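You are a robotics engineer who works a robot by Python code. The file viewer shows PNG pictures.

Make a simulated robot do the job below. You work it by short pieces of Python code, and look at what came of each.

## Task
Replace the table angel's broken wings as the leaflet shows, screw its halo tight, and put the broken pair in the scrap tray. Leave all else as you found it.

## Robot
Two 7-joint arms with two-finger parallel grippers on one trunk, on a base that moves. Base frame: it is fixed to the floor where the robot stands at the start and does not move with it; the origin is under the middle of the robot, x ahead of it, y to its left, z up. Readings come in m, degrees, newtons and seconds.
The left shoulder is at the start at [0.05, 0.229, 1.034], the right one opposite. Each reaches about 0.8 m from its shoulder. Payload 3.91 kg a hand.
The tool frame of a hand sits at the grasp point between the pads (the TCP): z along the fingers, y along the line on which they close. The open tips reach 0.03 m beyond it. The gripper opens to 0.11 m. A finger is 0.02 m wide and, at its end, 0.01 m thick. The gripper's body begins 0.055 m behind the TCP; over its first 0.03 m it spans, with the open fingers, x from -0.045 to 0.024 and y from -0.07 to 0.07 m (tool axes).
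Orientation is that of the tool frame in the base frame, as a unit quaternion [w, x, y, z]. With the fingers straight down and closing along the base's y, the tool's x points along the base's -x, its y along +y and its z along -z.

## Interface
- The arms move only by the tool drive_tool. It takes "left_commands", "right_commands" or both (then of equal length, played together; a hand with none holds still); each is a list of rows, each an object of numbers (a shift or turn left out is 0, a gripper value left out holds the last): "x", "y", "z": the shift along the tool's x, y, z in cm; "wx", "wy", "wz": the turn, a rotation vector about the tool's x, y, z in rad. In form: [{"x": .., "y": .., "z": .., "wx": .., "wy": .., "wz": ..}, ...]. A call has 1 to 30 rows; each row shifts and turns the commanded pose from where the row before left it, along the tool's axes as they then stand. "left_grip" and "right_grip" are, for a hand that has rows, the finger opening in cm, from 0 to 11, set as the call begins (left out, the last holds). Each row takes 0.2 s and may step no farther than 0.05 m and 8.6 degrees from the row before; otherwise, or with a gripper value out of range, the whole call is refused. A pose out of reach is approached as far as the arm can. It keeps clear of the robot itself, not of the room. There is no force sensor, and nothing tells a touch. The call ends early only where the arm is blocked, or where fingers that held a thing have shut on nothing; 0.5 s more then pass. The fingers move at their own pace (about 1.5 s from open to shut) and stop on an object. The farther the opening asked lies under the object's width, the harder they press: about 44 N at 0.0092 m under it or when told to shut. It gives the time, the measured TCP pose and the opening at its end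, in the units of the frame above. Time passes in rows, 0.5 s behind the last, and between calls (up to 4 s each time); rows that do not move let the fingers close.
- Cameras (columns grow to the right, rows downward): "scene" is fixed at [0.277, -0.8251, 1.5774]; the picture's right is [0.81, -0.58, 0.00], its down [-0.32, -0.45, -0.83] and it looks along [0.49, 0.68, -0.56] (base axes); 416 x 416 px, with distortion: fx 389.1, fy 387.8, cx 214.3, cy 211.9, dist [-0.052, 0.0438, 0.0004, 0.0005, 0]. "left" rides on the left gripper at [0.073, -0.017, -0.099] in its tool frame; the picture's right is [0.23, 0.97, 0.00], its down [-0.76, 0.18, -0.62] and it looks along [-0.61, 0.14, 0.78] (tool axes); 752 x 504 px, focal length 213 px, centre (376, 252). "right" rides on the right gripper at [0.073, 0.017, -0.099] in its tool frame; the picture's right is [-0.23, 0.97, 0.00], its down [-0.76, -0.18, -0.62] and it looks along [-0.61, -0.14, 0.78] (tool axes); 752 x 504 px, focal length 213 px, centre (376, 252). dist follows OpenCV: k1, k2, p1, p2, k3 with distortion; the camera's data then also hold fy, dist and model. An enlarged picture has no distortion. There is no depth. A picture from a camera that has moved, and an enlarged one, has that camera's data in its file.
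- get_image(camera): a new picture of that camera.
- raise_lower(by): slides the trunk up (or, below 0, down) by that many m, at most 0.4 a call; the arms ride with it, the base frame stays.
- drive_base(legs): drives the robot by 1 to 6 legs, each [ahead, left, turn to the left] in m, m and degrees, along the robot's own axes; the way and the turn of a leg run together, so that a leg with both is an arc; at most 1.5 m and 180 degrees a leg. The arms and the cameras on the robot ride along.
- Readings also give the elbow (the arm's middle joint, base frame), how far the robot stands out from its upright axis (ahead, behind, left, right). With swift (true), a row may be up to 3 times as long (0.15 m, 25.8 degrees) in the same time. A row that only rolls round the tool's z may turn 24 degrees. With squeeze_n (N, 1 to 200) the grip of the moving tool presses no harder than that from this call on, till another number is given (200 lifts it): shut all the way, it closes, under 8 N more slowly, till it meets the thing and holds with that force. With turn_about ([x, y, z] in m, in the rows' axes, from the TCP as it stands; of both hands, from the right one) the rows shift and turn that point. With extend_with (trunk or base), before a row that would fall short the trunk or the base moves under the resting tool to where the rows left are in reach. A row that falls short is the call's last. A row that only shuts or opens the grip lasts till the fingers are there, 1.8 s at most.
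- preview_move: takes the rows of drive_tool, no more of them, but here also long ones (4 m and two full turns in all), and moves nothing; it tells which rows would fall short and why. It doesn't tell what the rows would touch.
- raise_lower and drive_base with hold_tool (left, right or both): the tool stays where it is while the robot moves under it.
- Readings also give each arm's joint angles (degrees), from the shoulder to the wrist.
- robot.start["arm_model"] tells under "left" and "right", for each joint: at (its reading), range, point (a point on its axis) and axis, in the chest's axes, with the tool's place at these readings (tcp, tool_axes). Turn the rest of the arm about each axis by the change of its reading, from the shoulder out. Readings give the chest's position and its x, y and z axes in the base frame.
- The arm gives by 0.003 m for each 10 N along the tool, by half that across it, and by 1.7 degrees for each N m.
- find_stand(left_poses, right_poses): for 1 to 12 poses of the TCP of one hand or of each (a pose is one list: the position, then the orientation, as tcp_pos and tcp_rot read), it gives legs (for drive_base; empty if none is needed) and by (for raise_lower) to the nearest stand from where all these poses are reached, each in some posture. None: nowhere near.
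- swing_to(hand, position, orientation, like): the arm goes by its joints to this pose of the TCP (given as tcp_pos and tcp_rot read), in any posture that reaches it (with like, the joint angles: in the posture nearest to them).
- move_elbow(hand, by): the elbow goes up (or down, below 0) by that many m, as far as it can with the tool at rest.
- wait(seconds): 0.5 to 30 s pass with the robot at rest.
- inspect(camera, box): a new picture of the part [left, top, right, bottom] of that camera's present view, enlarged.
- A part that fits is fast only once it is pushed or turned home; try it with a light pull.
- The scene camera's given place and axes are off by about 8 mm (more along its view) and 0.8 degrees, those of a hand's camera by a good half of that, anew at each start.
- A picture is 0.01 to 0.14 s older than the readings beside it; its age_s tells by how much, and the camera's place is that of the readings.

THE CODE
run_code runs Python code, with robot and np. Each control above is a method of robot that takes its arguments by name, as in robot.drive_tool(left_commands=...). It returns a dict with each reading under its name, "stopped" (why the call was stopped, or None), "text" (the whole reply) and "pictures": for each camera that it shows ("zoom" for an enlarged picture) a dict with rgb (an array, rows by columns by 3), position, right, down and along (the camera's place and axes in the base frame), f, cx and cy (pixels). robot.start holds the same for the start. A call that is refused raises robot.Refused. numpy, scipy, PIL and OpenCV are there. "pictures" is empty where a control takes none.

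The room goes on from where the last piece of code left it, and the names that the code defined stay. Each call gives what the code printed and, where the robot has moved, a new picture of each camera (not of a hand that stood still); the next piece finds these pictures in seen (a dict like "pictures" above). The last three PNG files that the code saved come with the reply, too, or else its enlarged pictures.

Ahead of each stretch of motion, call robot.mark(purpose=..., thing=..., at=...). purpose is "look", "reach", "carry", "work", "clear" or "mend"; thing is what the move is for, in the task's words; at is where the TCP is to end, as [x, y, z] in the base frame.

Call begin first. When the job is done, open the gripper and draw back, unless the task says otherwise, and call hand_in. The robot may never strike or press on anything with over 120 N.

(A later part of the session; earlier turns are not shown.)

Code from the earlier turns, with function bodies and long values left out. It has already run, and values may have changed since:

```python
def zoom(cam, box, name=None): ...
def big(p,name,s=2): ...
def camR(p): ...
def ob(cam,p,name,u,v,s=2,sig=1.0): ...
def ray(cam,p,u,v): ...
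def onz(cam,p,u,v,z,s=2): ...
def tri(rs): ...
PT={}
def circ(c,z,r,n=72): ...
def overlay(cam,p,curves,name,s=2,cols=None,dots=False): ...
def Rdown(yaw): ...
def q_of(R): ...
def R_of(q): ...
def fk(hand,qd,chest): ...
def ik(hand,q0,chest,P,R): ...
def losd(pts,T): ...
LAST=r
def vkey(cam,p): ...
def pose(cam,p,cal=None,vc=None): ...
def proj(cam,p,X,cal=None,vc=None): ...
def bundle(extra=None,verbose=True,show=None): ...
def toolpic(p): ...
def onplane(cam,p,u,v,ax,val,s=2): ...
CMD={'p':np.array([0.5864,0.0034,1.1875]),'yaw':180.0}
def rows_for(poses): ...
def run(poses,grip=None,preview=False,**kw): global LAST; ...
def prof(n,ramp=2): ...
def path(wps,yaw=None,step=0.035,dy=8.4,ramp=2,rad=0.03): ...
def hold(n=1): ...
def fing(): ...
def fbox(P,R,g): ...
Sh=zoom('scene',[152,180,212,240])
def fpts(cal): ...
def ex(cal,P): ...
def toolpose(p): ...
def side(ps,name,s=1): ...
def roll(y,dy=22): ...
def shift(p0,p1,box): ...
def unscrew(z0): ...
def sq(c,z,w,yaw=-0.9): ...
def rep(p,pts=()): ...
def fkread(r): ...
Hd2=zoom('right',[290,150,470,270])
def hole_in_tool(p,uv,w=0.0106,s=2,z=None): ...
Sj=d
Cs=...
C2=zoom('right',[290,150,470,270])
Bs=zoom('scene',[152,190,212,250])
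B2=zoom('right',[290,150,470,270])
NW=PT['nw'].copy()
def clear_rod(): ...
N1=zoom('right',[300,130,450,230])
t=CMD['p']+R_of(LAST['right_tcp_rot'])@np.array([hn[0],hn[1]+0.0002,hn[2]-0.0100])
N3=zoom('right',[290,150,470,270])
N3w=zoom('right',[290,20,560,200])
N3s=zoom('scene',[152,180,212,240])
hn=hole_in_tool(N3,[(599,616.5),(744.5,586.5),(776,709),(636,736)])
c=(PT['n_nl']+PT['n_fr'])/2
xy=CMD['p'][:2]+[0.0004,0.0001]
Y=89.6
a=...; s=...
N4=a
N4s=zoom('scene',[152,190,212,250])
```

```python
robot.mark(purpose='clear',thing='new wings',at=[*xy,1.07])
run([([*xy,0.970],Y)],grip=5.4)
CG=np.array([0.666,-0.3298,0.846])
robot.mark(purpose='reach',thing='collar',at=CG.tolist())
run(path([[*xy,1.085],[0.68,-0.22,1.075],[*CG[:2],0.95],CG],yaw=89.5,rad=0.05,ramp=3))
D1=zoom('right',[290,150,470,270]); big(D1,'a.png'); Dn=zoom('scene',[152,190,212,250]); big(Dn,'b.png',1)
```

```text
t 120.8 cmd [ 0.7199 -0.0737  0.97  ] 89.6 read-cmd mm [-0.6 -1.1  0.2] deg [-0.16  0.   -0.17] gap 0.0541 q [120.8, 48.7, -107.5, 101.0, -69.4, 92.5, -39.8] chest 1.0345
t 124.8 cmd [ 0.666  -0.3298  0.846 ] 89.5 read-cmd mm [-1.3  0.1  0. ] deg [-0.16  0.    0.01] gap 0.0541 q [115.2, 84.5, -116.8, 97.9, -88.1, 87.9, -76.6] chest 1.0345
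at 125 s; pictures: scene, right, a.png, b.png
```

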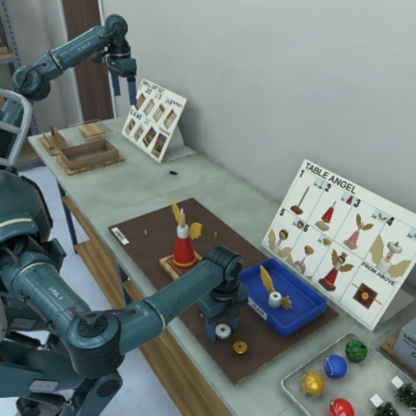

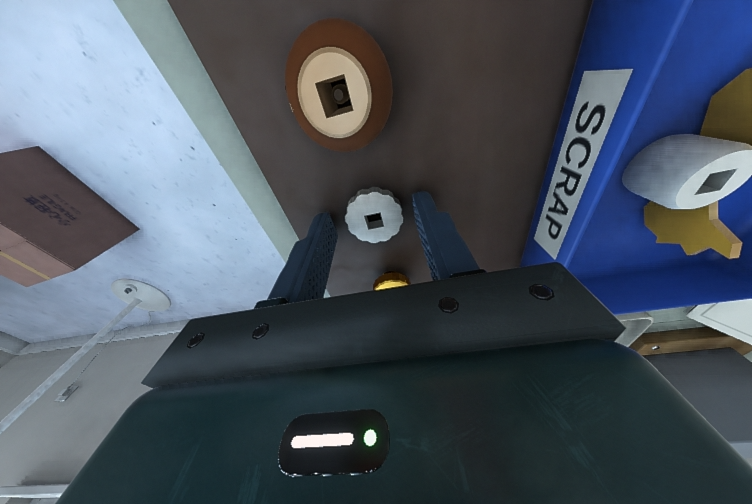

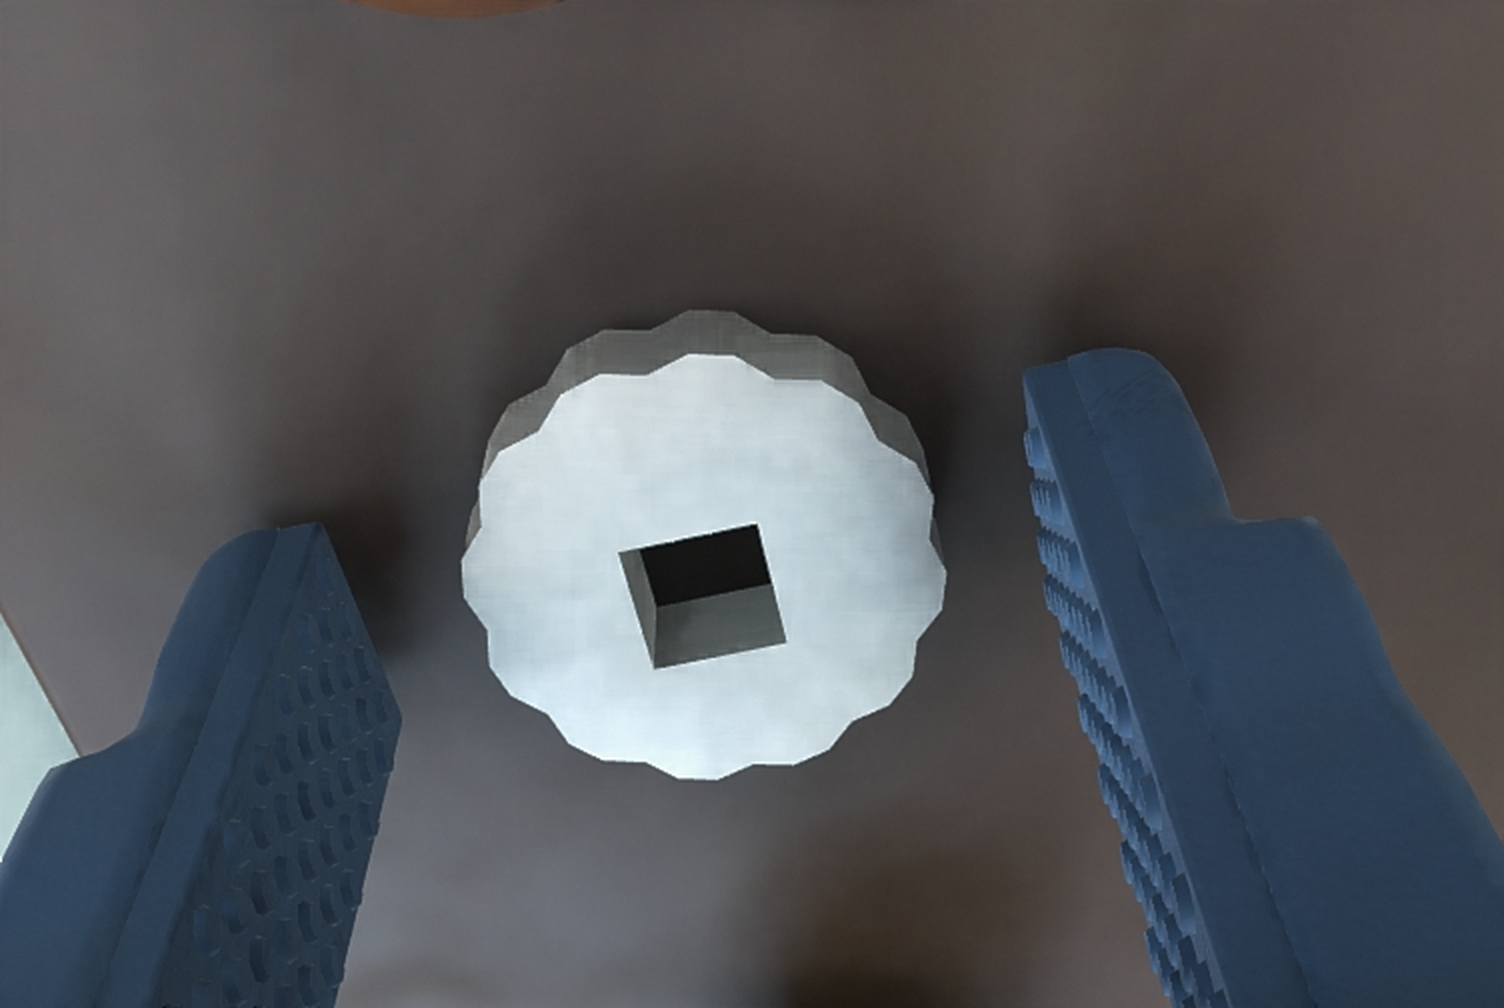

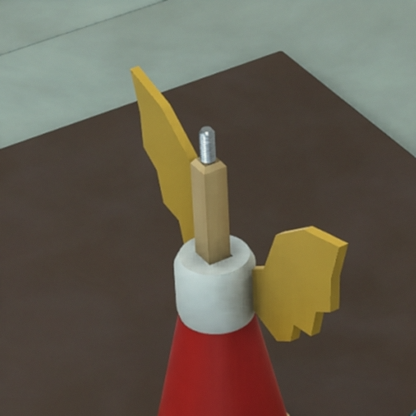

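```python
hc=hole_in_tool(D1,[(618,552),(757.5,523),(786.5,642),(653.5,669)])
t=CMD['p']+Rdown(89.5)@np.array([hc[0]*0.5,hc[1]+0.0002,0])
run([(t,89.5)]*5,grip=0,squeeze_n=15)
AX4=np.array([0.7199,-0.0737])
if 0.035<LAST['right_finger_gap']<0.039:
    robot.mark(purpose='carry',thing='collar',at=[*AX4,0.991])
    run(path([[*t[:2],0.96],[0.68,-0.23,1.08],[*AX4,1.085],[*AX4,1.056]],yaw=89.6,rad=0.05,ramp=3))
D2=zoom('right',[290,150,470,270]); D2w=zoom('right',[290,20,560,200]); big(D2,'a.png'); big(D2w,'b.png'); D2s=zoom('scene',[152,180,212,240]); big(D2s,'c.png')
```

```text
hole in tool mm [ 0.98  1.02 17.06] roll -0.17 res 0.21
t 126.3 cmd [ 0.6672 -0.3293  0.846 ] 89.5 read-cmd mm [-0.5 -0.3 -0.6] deg [-0.16  0.   -0.07] gap 0.0372 q [115.0, 84.1, -116.8, 97.5, -88.0, 87.8, -76.6] chest 1.0345
t 129.9 cmd [ 0.7199 -0.0737  1.056 ] 89.6 read-cmd mm [ 0.3 -0.6  0.8] deg [-0.16  0.   -0.17] gap 0.037 q [128.6, 44.7, -105.2, 92.2, -62.7, 101.8, -42.8] chest 1.0346
at 130 s; pictures: scene, right, a.png, b.png, c.png
```

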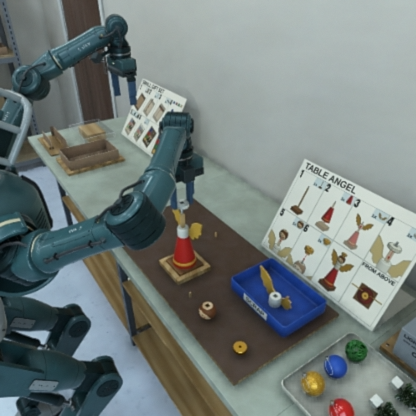

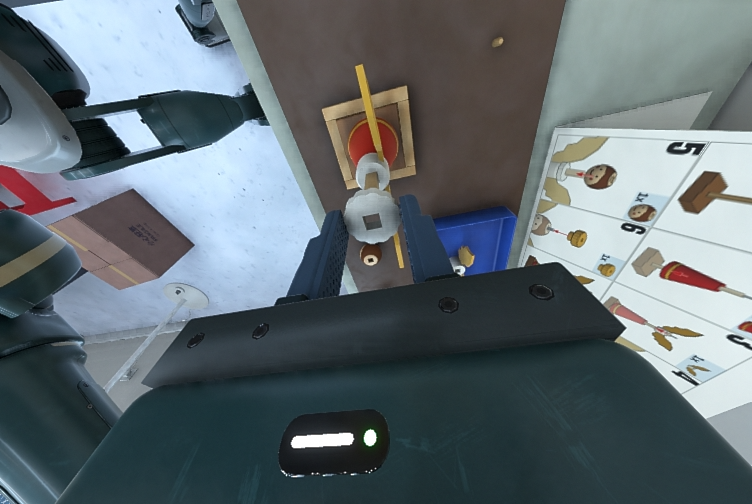

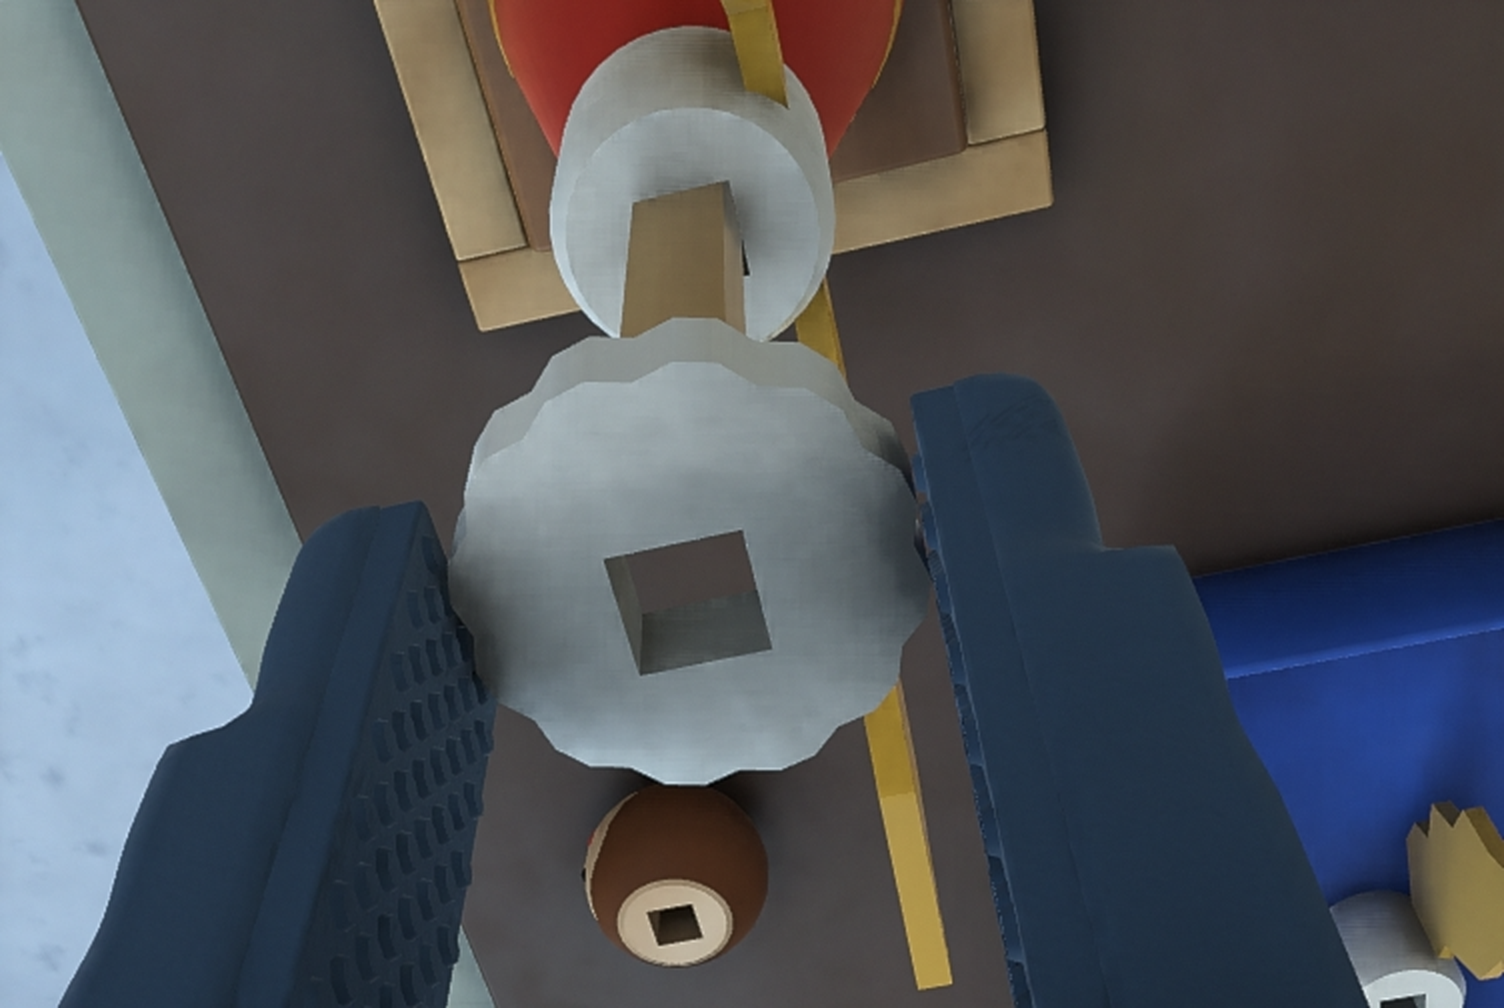

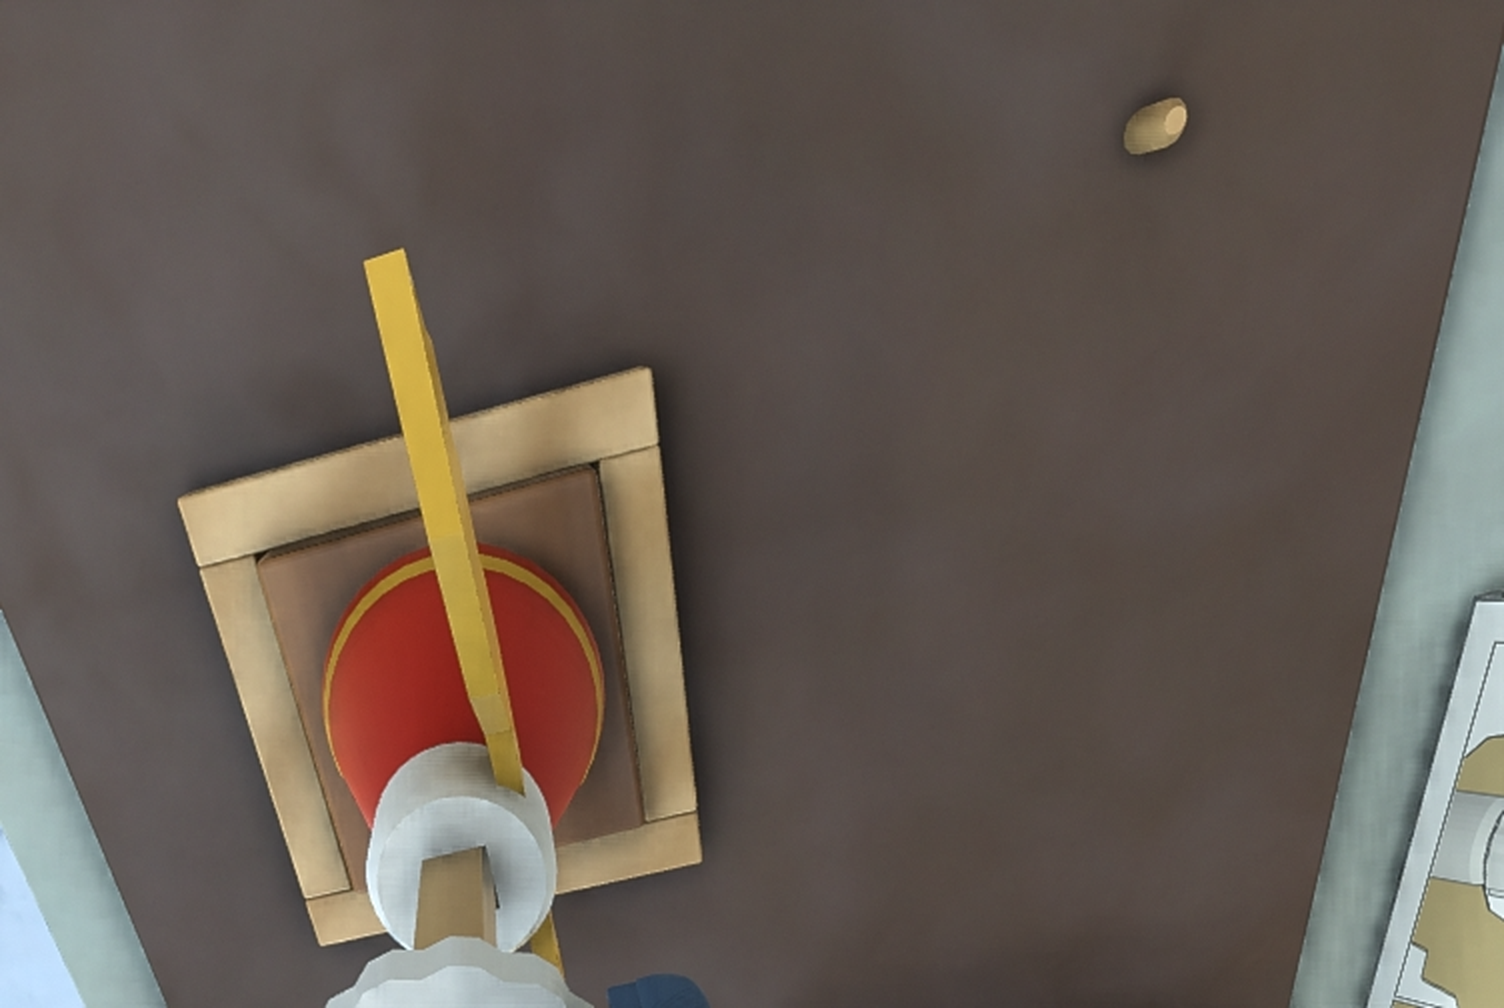

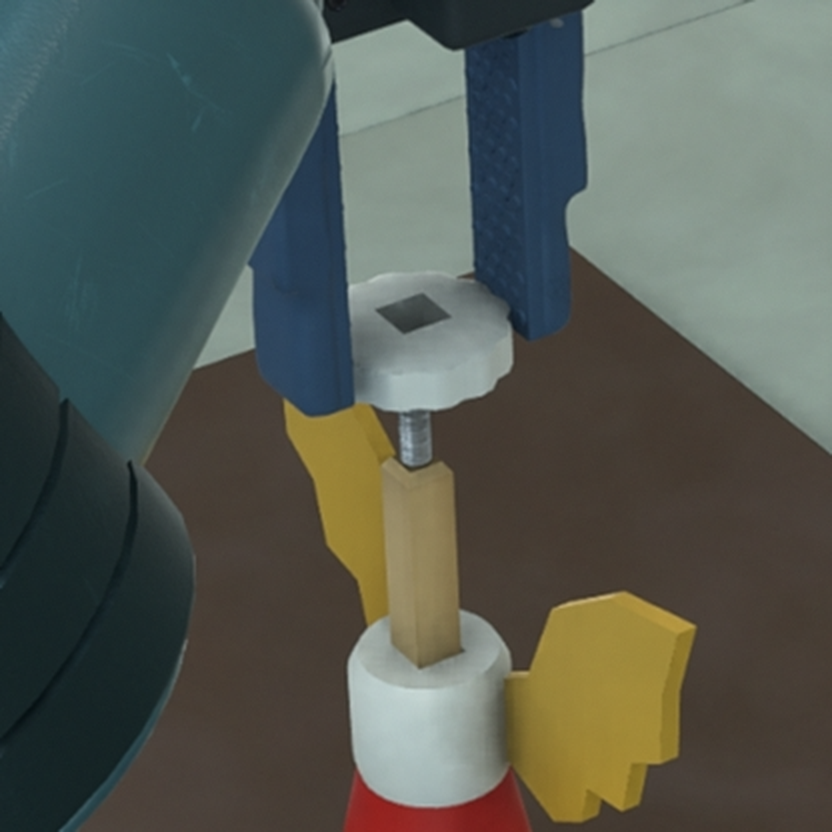

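```python
hc=hole_in_tool(D2,[(603,559),(742.5,530),(771.5,649),(638.5,675)])
for n,u,v in [('fr_fr',1053,206),('fr_nr',479,332)]: ob('right',D2,n,u,v,sig=2)
for n,u,v in [('fr_nl',177,501),('fr_fl',651,369),('peg3',1176,119.5)]: ob('right',D2w,n,u,v,sig=2 if n[:2]=='fr' else 1)
ob('right',D2,'d_nl',603,559);ob('right',D2,'d_fr',771.5,649);ob('scene',D2s,'d_nl',374,309.5);ob('scene',D2s,'d_fr',451,316.5)
bundle(ex,show=['stud2','d_nl','d_fr']); Pt,_=rep(D2,['d_nl','d_fr','stud2'])
c=(PT['d_nl']+PT['d_fr'])/2; e=PT['stud2']-c; print(c,e*1e3)
assert np.abs(e[:2]).max()<0.002
xy=CMD['p'][:2]+0.7*e[:2]; zs=0.973+(Pt[2]-c[2]); print(zs)
run([([*xy,z],Y) for z in (1.050,1.043,1.038,1.035,1.032,1.029,1.026)])
a=zoom('right',[290,150,470,270]); s,_=shift(D2,a,(225,200,285,370)); print('slip',s)
if LAST['right_tcp_pos'][2]<1.029 and np.abs(s).max()<3:
    run(path([[*xy,zs+0.003]],step=0.012,ramp=1)+[([*xy,zs],Y)])
D3=zoom('right',[290,150,470,270]); D3s=zoom('scene',[152,180,212,240]); side([C2,D3],'a.png'); side([Cs,D3s],'b.png',2)
```

```text
hole in tool mm [ 0.78 -0.19 16.85] roll 0.08 res 0.25
scene [ 2.3 -3.1 10.2] [ 0.36  0.23 -0.02] +- [1.3 2.4 1.9] [0.07 0.08 0.05]
left [-4.4 -0.2  7.5] [-0.32  0.35  0.43] +- [0.9 1.7 2.1] [0.08 0.09 0.08]
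right [1.2 4.5 1.7] [-0.16  0.3  -0.01] +- [0.3 1.6 2. ] [0.04 0.05 0.06]
d_fr [ 0.725  -0.0802  1.0384] [0.3 0.4 2.6] maxres [0.1 0.4]
d_nl [ 0.7145 -0.0695  1.0383] [0.3 0.4 2.6] maxres [0.  0.1]
stud2 [ 0.719  -0.0746  1.0193] [0.3 0.4 2.6] maxres [0.1 0.2]
tool [ 0.72   -0.0754  1.0555] minus cmd mm [ 0.14 -1.7  -0.53] deg [-0.21 -0.01 -0.19]
d_nl in tool [ 5.91 -5.62 17.15]
d_fr in tool [-4.65  5.01 17.12]
stud2 in tool [ 0.92 -1.07 36.2 ]
[ 0.7197 -0.0748  1.0383] [ -0.7618   0.2208 -19.0695]
0.9901342173031552
t 131.6 cmd [ 0.7194 -0.0735  1.026 ] 89.6 read-cmd mm [-0.2 -1.3 -0.2] deg [-0.16  0.   -0.17] gap 0.037 q [126.0, 46.4, -105.9, 95.9, -64.9, 98.4, -41.5] chest 1.0346
slip [0.02 0.36]
t 132.9 cmd [ 0.7194 -0.0735  0.9901] 89.6 read-cmd mm [ 0.4  0.1 -0.3] deg [-0.16 -0.16 -0.09] gap 0.037 q [122.7, 48.0, -106.9, 99.7, -67.8, 94.6, -40.2] chest 1.0346
at 133 s; pictures: scene, right, a.png, b.png
```

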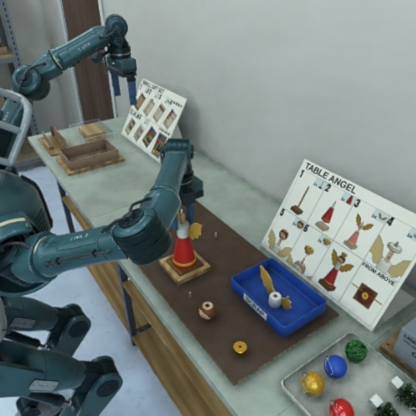

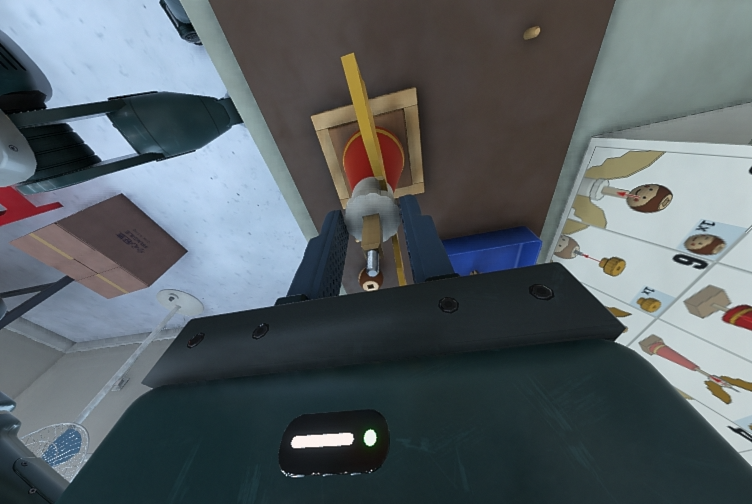

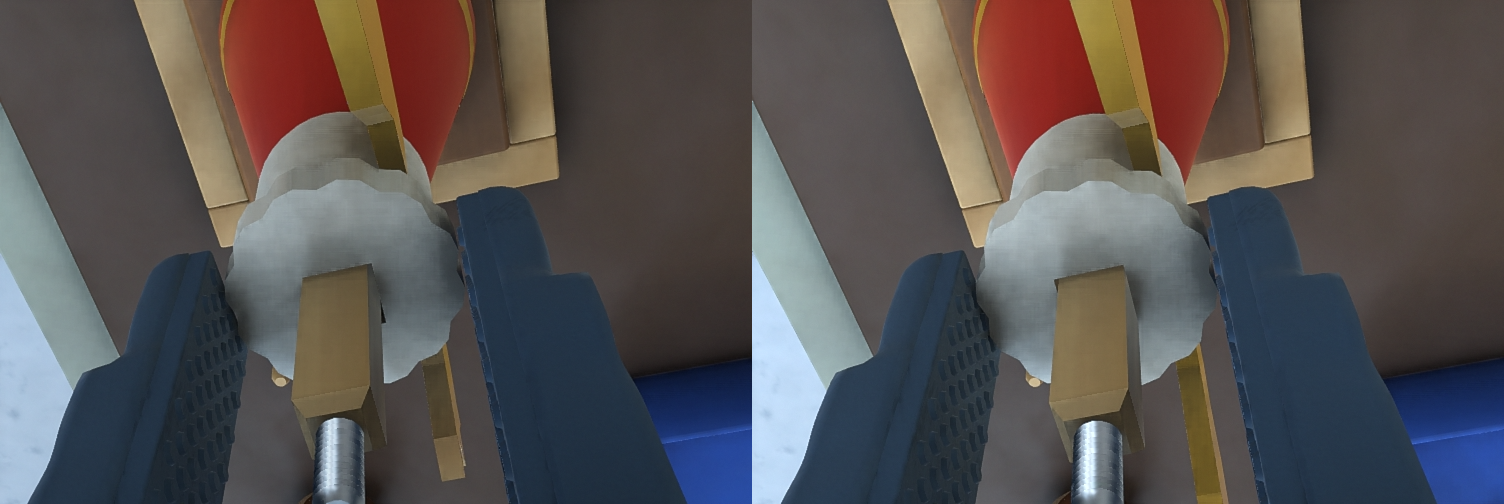

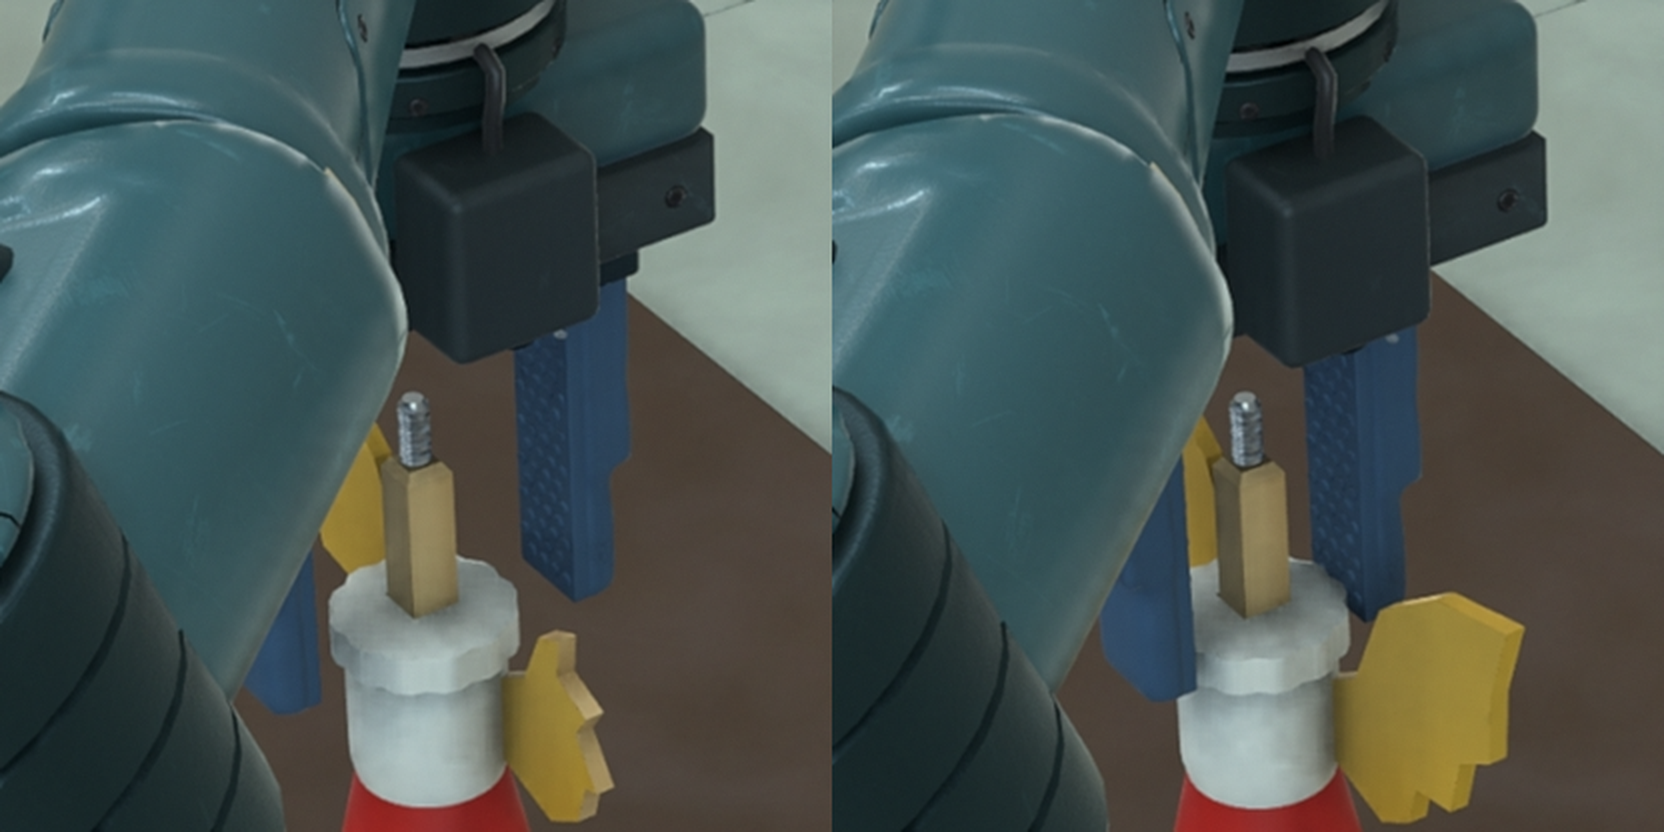

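```python
robot.mark(purpose='clear',thing='collar',at=[*xy,1.07])
run(hold(1),grip=6.0)
HG=np.array([0.6674,-0.2628,0.849])
robot.mark(purpose='reach',thing='head',at=HG.tolist())
run(path([[*xy,1.085],[0.675,-0.21,1.075],[*HG[:2],0.98],HG],yaw=89.5,rad=0.05,ramp=3))
E1=zoom('right',[290,150,470,270]); big(E1,'a.png')
```

```text
t 133.7 cmd [ 0.7194 -0.0735  0.9901] 89.6 read-cmd mm [ 0.4  0.1 -0.3] deg [-0.16 -0.16 -0.17] gap 0.0599 q [122.7, 48.0, -106.9, 99.7, -67.8, 94.6, -40.2] chest 1.0346
t 137.3 cmd [ 0.6674 -0.2628  0.849 ] 89.5 read-cmd mm [ 1.  -1.1 -0.9] deg [-0.16  0.    0.01] gap 0.0599 q [116.5, 80.1, -118.8, 106.6, -86.7, 86.3, -64.2] chest 1.0354
at 137 s; pictures: scene, right, a.png
```

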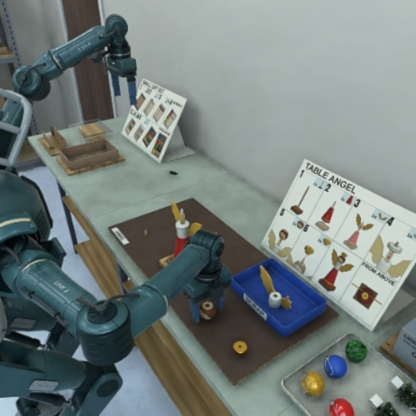

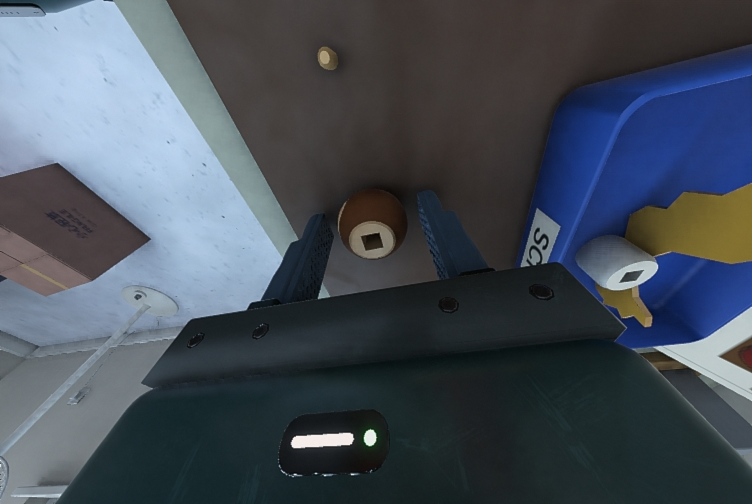

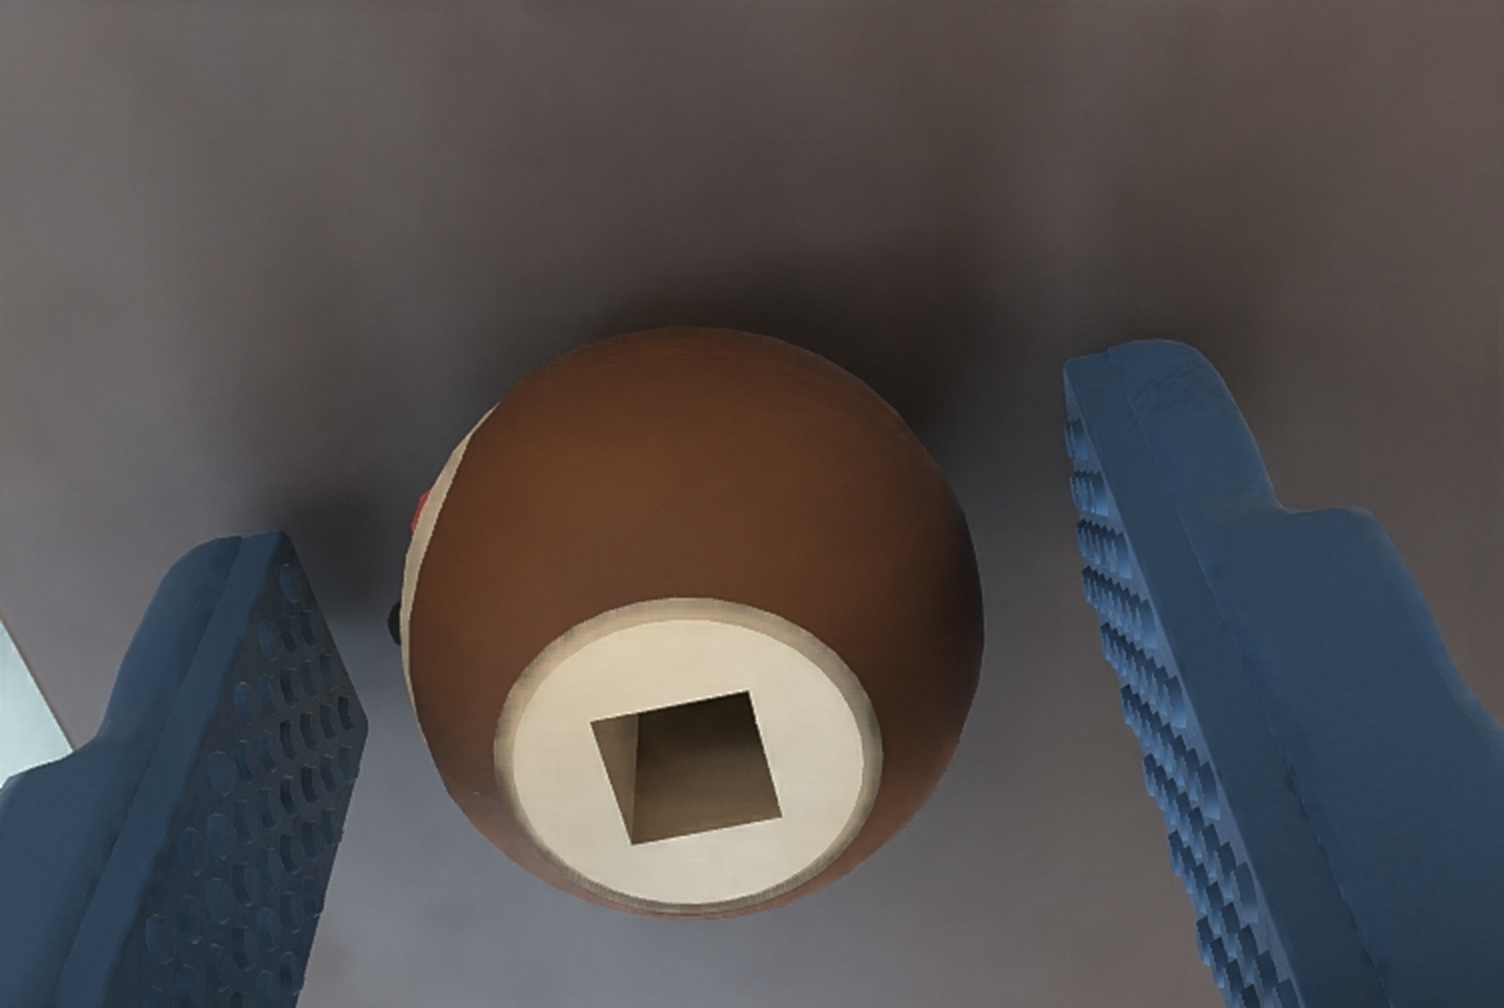

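```python
hole_in_tool(E1,[(589,722),(749.5,690),(782,817),(632,846)])
run(hold(1),grip=0,squeeze_n=15)
AX5=np.array([0.7195,-0.0735])
if 0.040<LAST['right_finger_gap']<0.043:
    robot.mark(purpose='carry',thing='head',at=[*AX5,1.005])
    ps=[([*HG[:2],0.854],89.5),([*HG[:2],0.865],89.5)]
    keep=CMD['p'].copy(); CMD['p']=np.array(ps[-1][0])
    ps+=path([[*HG[:2],0.99],[0.675,-0.21,1.085],[*AX5,1.09],[*AX5,1.06]],yaw=89.6,rad=0.05,ramp=2); CMD['p']=keep
    run(ps)
E2=zoom('right',[290,150,470,270]); E2w=zoom('right',[290,20,560,200]); big(E2,'a.png'); big(E2w,'b.png'); E2s=zoom('scene',[152,180,212,240]); big(E2s,'c.png')
```

```text
hole in tool mm [ 0.93 -0.04 -4.78] roll -0.28 res 0.46
t 139.1 cmd [ 0.6674 -0.2628  0.849 ] 89.5 read-cmd mm [ 0.7 -1.7 -1.2] deg [-0.16  0.   -0.07] gap 0.0415 q [116.5, 80.2, -118.6, 106.6, -86.7, 86.5, -64.2] chest 1.0354
t 142.7 cmd [ 0.7195 -0.0735  1.06  ] 89.6 read-cmd mm [0.5 0.5 0.1] deg [-0.32  0.   -0.17] gap 0.0415 q [131.8, 43.7, -109.1, 91.8, -60.5, 100.2, -43.8] chest 1.0356
at 143 s; pictures: scene, right, a.png, b.png, c.png
```

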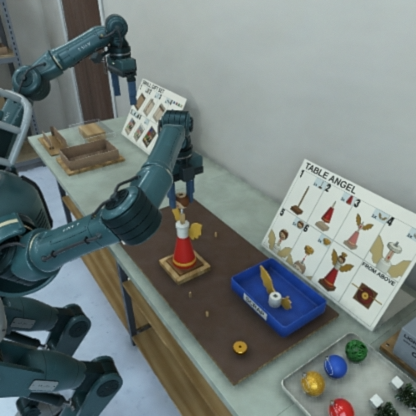

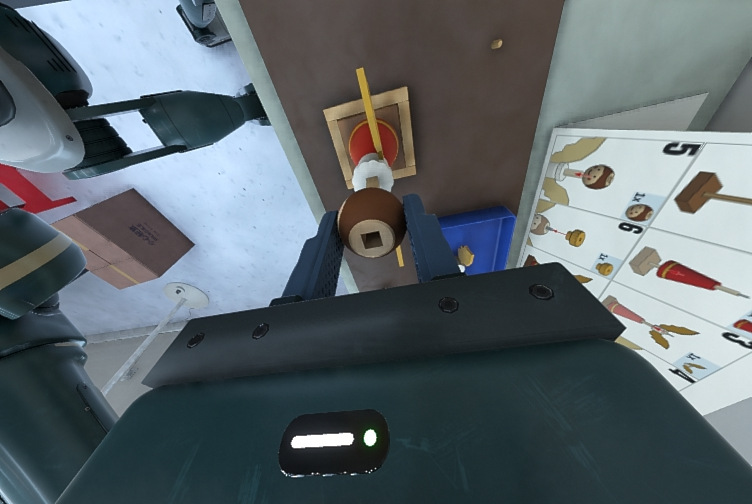

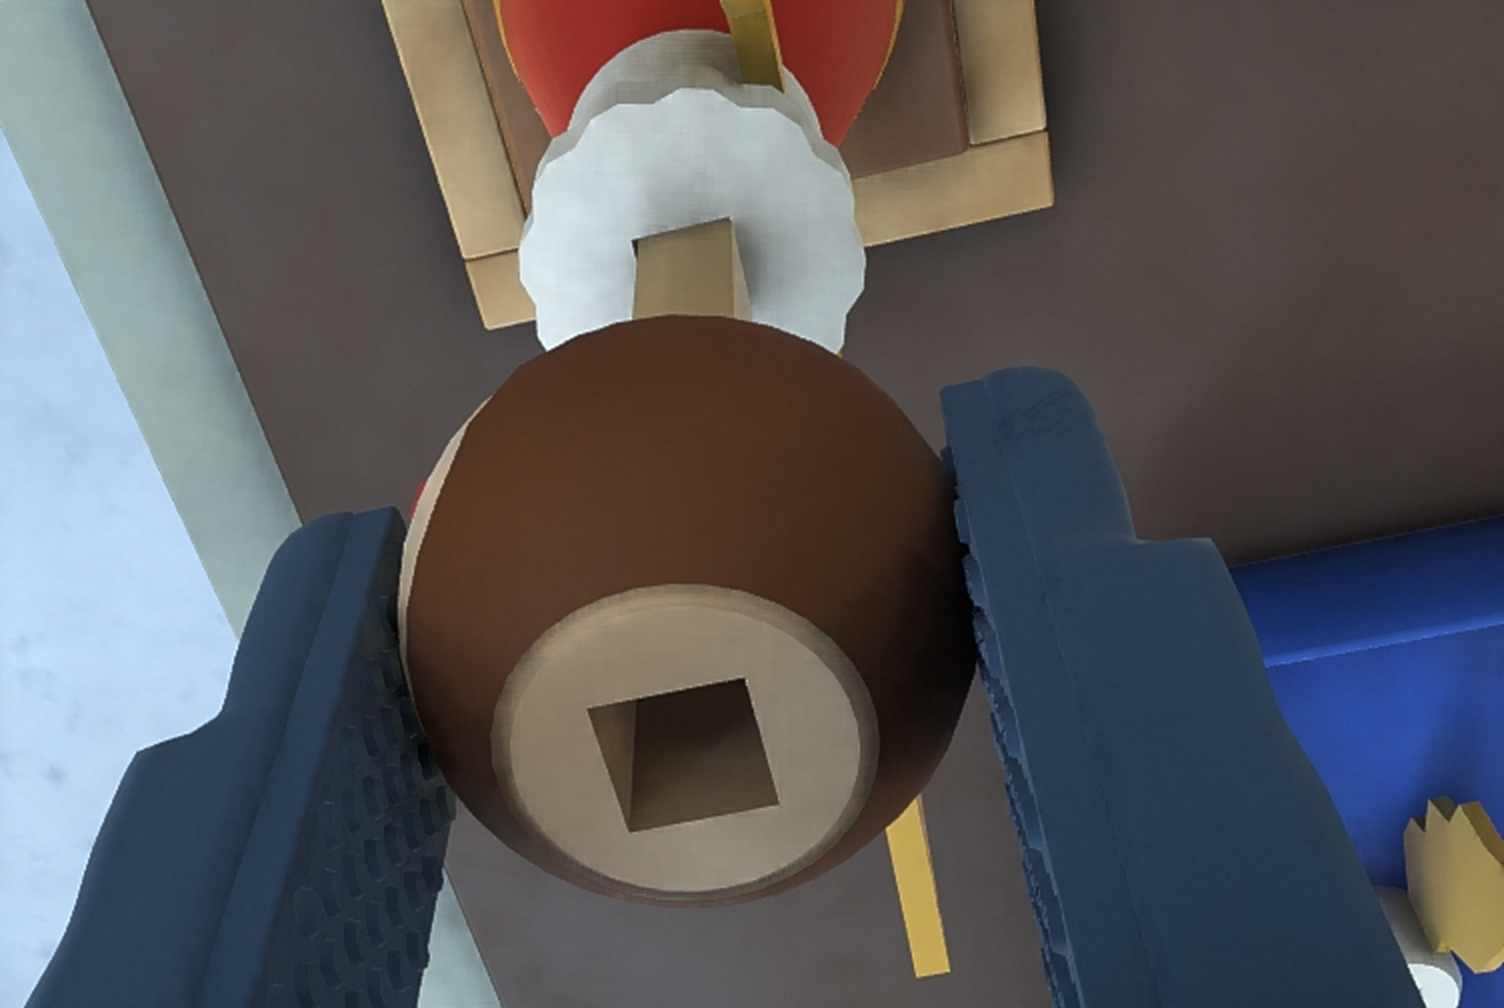

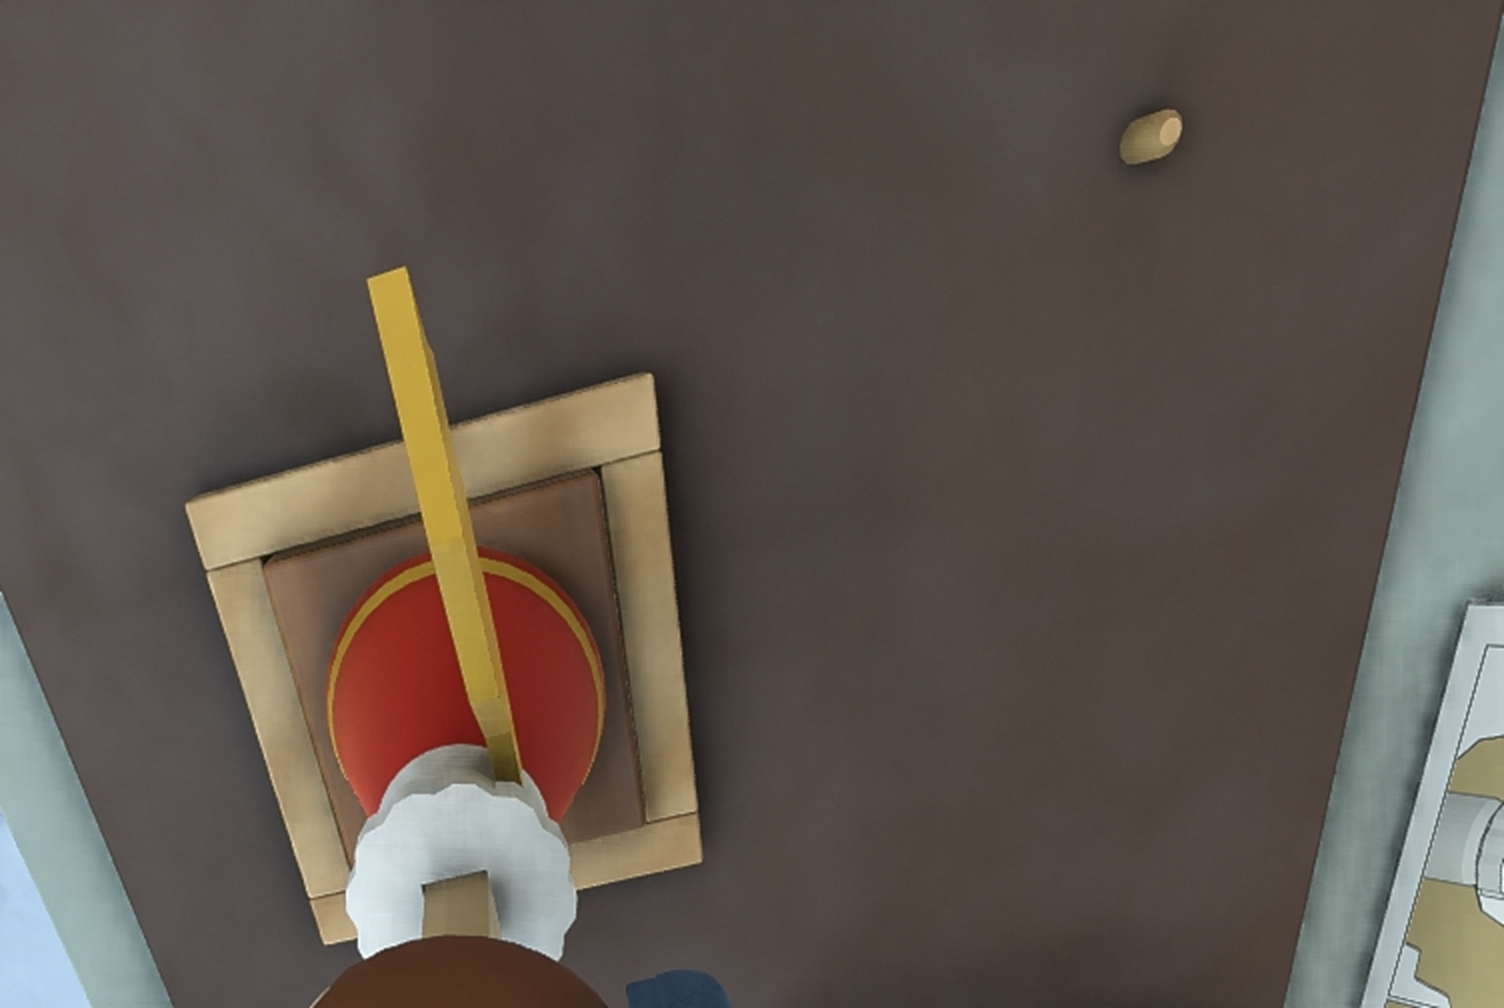

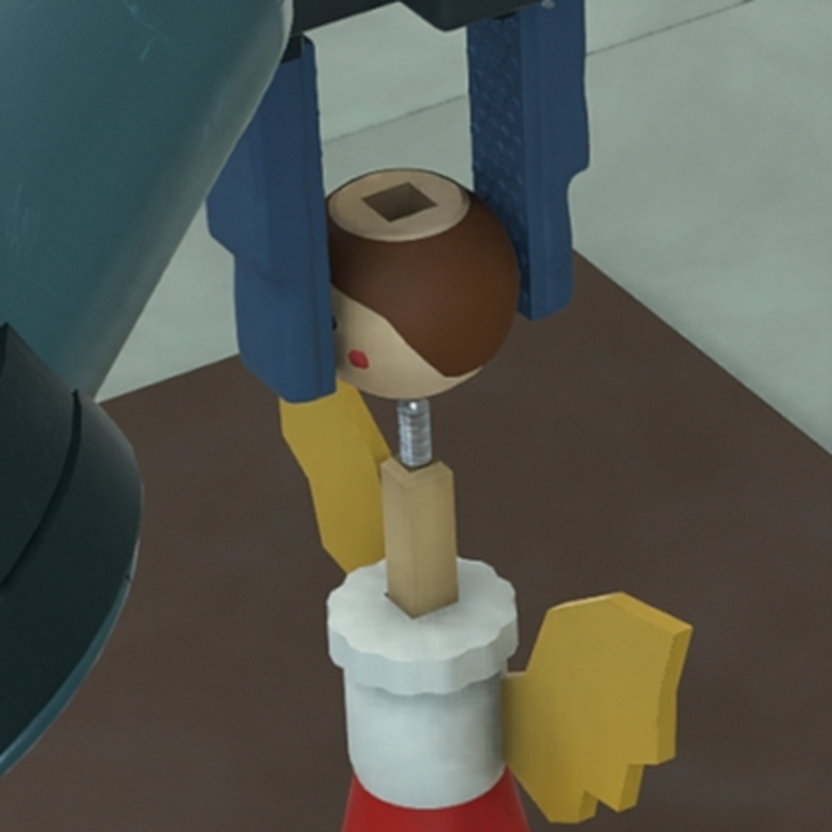

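```python
hole_in_tool(E2,[(586,709.5),(746,678),(778.5,804.5),(628.5,832.5)])
for n,u,v in [('fr_fr',1054,205),('fr_nr',486,330)]: ob('right',E2,n,u,v,sig=2)
for n,u,v in [('fr_nl',185,505),('fr_fl',652,375),('peg3',1169.5,130.5)]: ob('right',E2w,n,u,v,sig=2 if n[:2]=='fr' else 1)
ob('right',E2,'e_nl',586,709.5);ob('right',E2,'e_fr',778.5,804.5);ob('scene',E2s,'e_nl',361,199);ob('scene',E2s,'e_fr',438.5,205)
bundle(ex,show=['stud2','e_nl','e_fr','h_nl']); Pt,_=rep(E2,['e_nl','e_fr','stud2'])
c=(PT['e_nl']+PT['e_fr'])/2; e=PT['stud2']-c; print(c,e*1e3)
assert np.abs(e[:2]).max()<0.0025
xy=CMD['p'][:2]+0.8*e[:2]; zs=PT['h_nl'][2]+(Pt[2]-c[2]); print(zs)
run([([*xy,z],Y) for z in (1.054,1.047,1.041,1.038,1.035,1.032,1.028)])
a=zoom('right',[290,150,470,270]); s,_=shift(E2,a,(240,285,445,335)); print('slip',s)
if LAST['right_tcp_pos'][2]<1.031 and np.abs(s).max()<3:
    run(path([[*xy,zs+0.003]],step=0.010,ramp=1)+[([*xy,zs],Y)])
E3=zoom('right',[290,150,470,270]); E3s=zoom('scene',[152,180,212,240]); side([Hd2,E3],'a.png'); side([Sh,E3s],'b.png',2)
```

```text
hole in tool mm [ 1.21 -0.22 -3.66] roll -0.1 res 0.49
scene [ 2.1 -3.2 10. ] [ 0.35  0.25 -0.01] +- [1.3 2.4 1.9] [0.07 0.08 0.05]
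left [-4.4 -0.1  7.6] [-0.32  0.35  0.44] +- [0.9 1.7 2.1] [0.08 0.09 0.08]
right [1.2 4.4 1.8] [-0.16  0.29 -0.  ] +- [0.3 1.6 2. ] [0.04 0.05 0.06]
e_fr [ 0.7245 -0.0786  1.0622] [0.3 0.4 2.6] maxres [0.2 0.4]
e_nl [ 0.7138 -0.068   1.062 ] [0.4 0.4 2.6] maxres [0.1 0.4]
h_nl [ 0.7137 -0.0691  1.0087] [0.3 0.4 2.6] maxres [0.  0.1]
stud2 [ 0.7191 -0.0746  1.0192] [0.3 0.4 2.6] maxres [0.1 0.2]
tool [ 0.7196 -0.0738  1.0596] minus cmd mm [ 0.13 -0.32 -0.42] deg [-0.29 -0.01 -0.19]
e_nl in tool [ 5.75 -5.87 -2.46]
e_fr in tool [-4.74  4.92 -2.6 ]
stud2 in tool [-0.63 -0.56 40.33]
[ 0.7192 -0.0733  1.0621] [ -0.0865  -1.3484 -42.85  ]
1.0062205175518137
t 144.5 cmd [ 0.7194 -0.0746  1.028 ] 89.6 read-cmd mm [ 0.1 -0.2  0.2] deg [-0.16  0.   -0.17] gap 0.0415 q [129.1, 45.7, -109.9, 95.7, -63.0, 96.8, -42.6] chest 1.0356
slip [0.16 0.04]
t 145.5 cmd [ 0.7194 -0.0746  1.0062] 89.6 read-cmd mm [-1.5 -0.5 -0.6] deg [-0.16  0.   -0.09] gap 0.0415 q [127.2, 46.8, -110.5, 98.1, -64.7, 94.4, -41.8] chest 1.0356
at 146 s; pictures: scene, right, a.png, b.png
```

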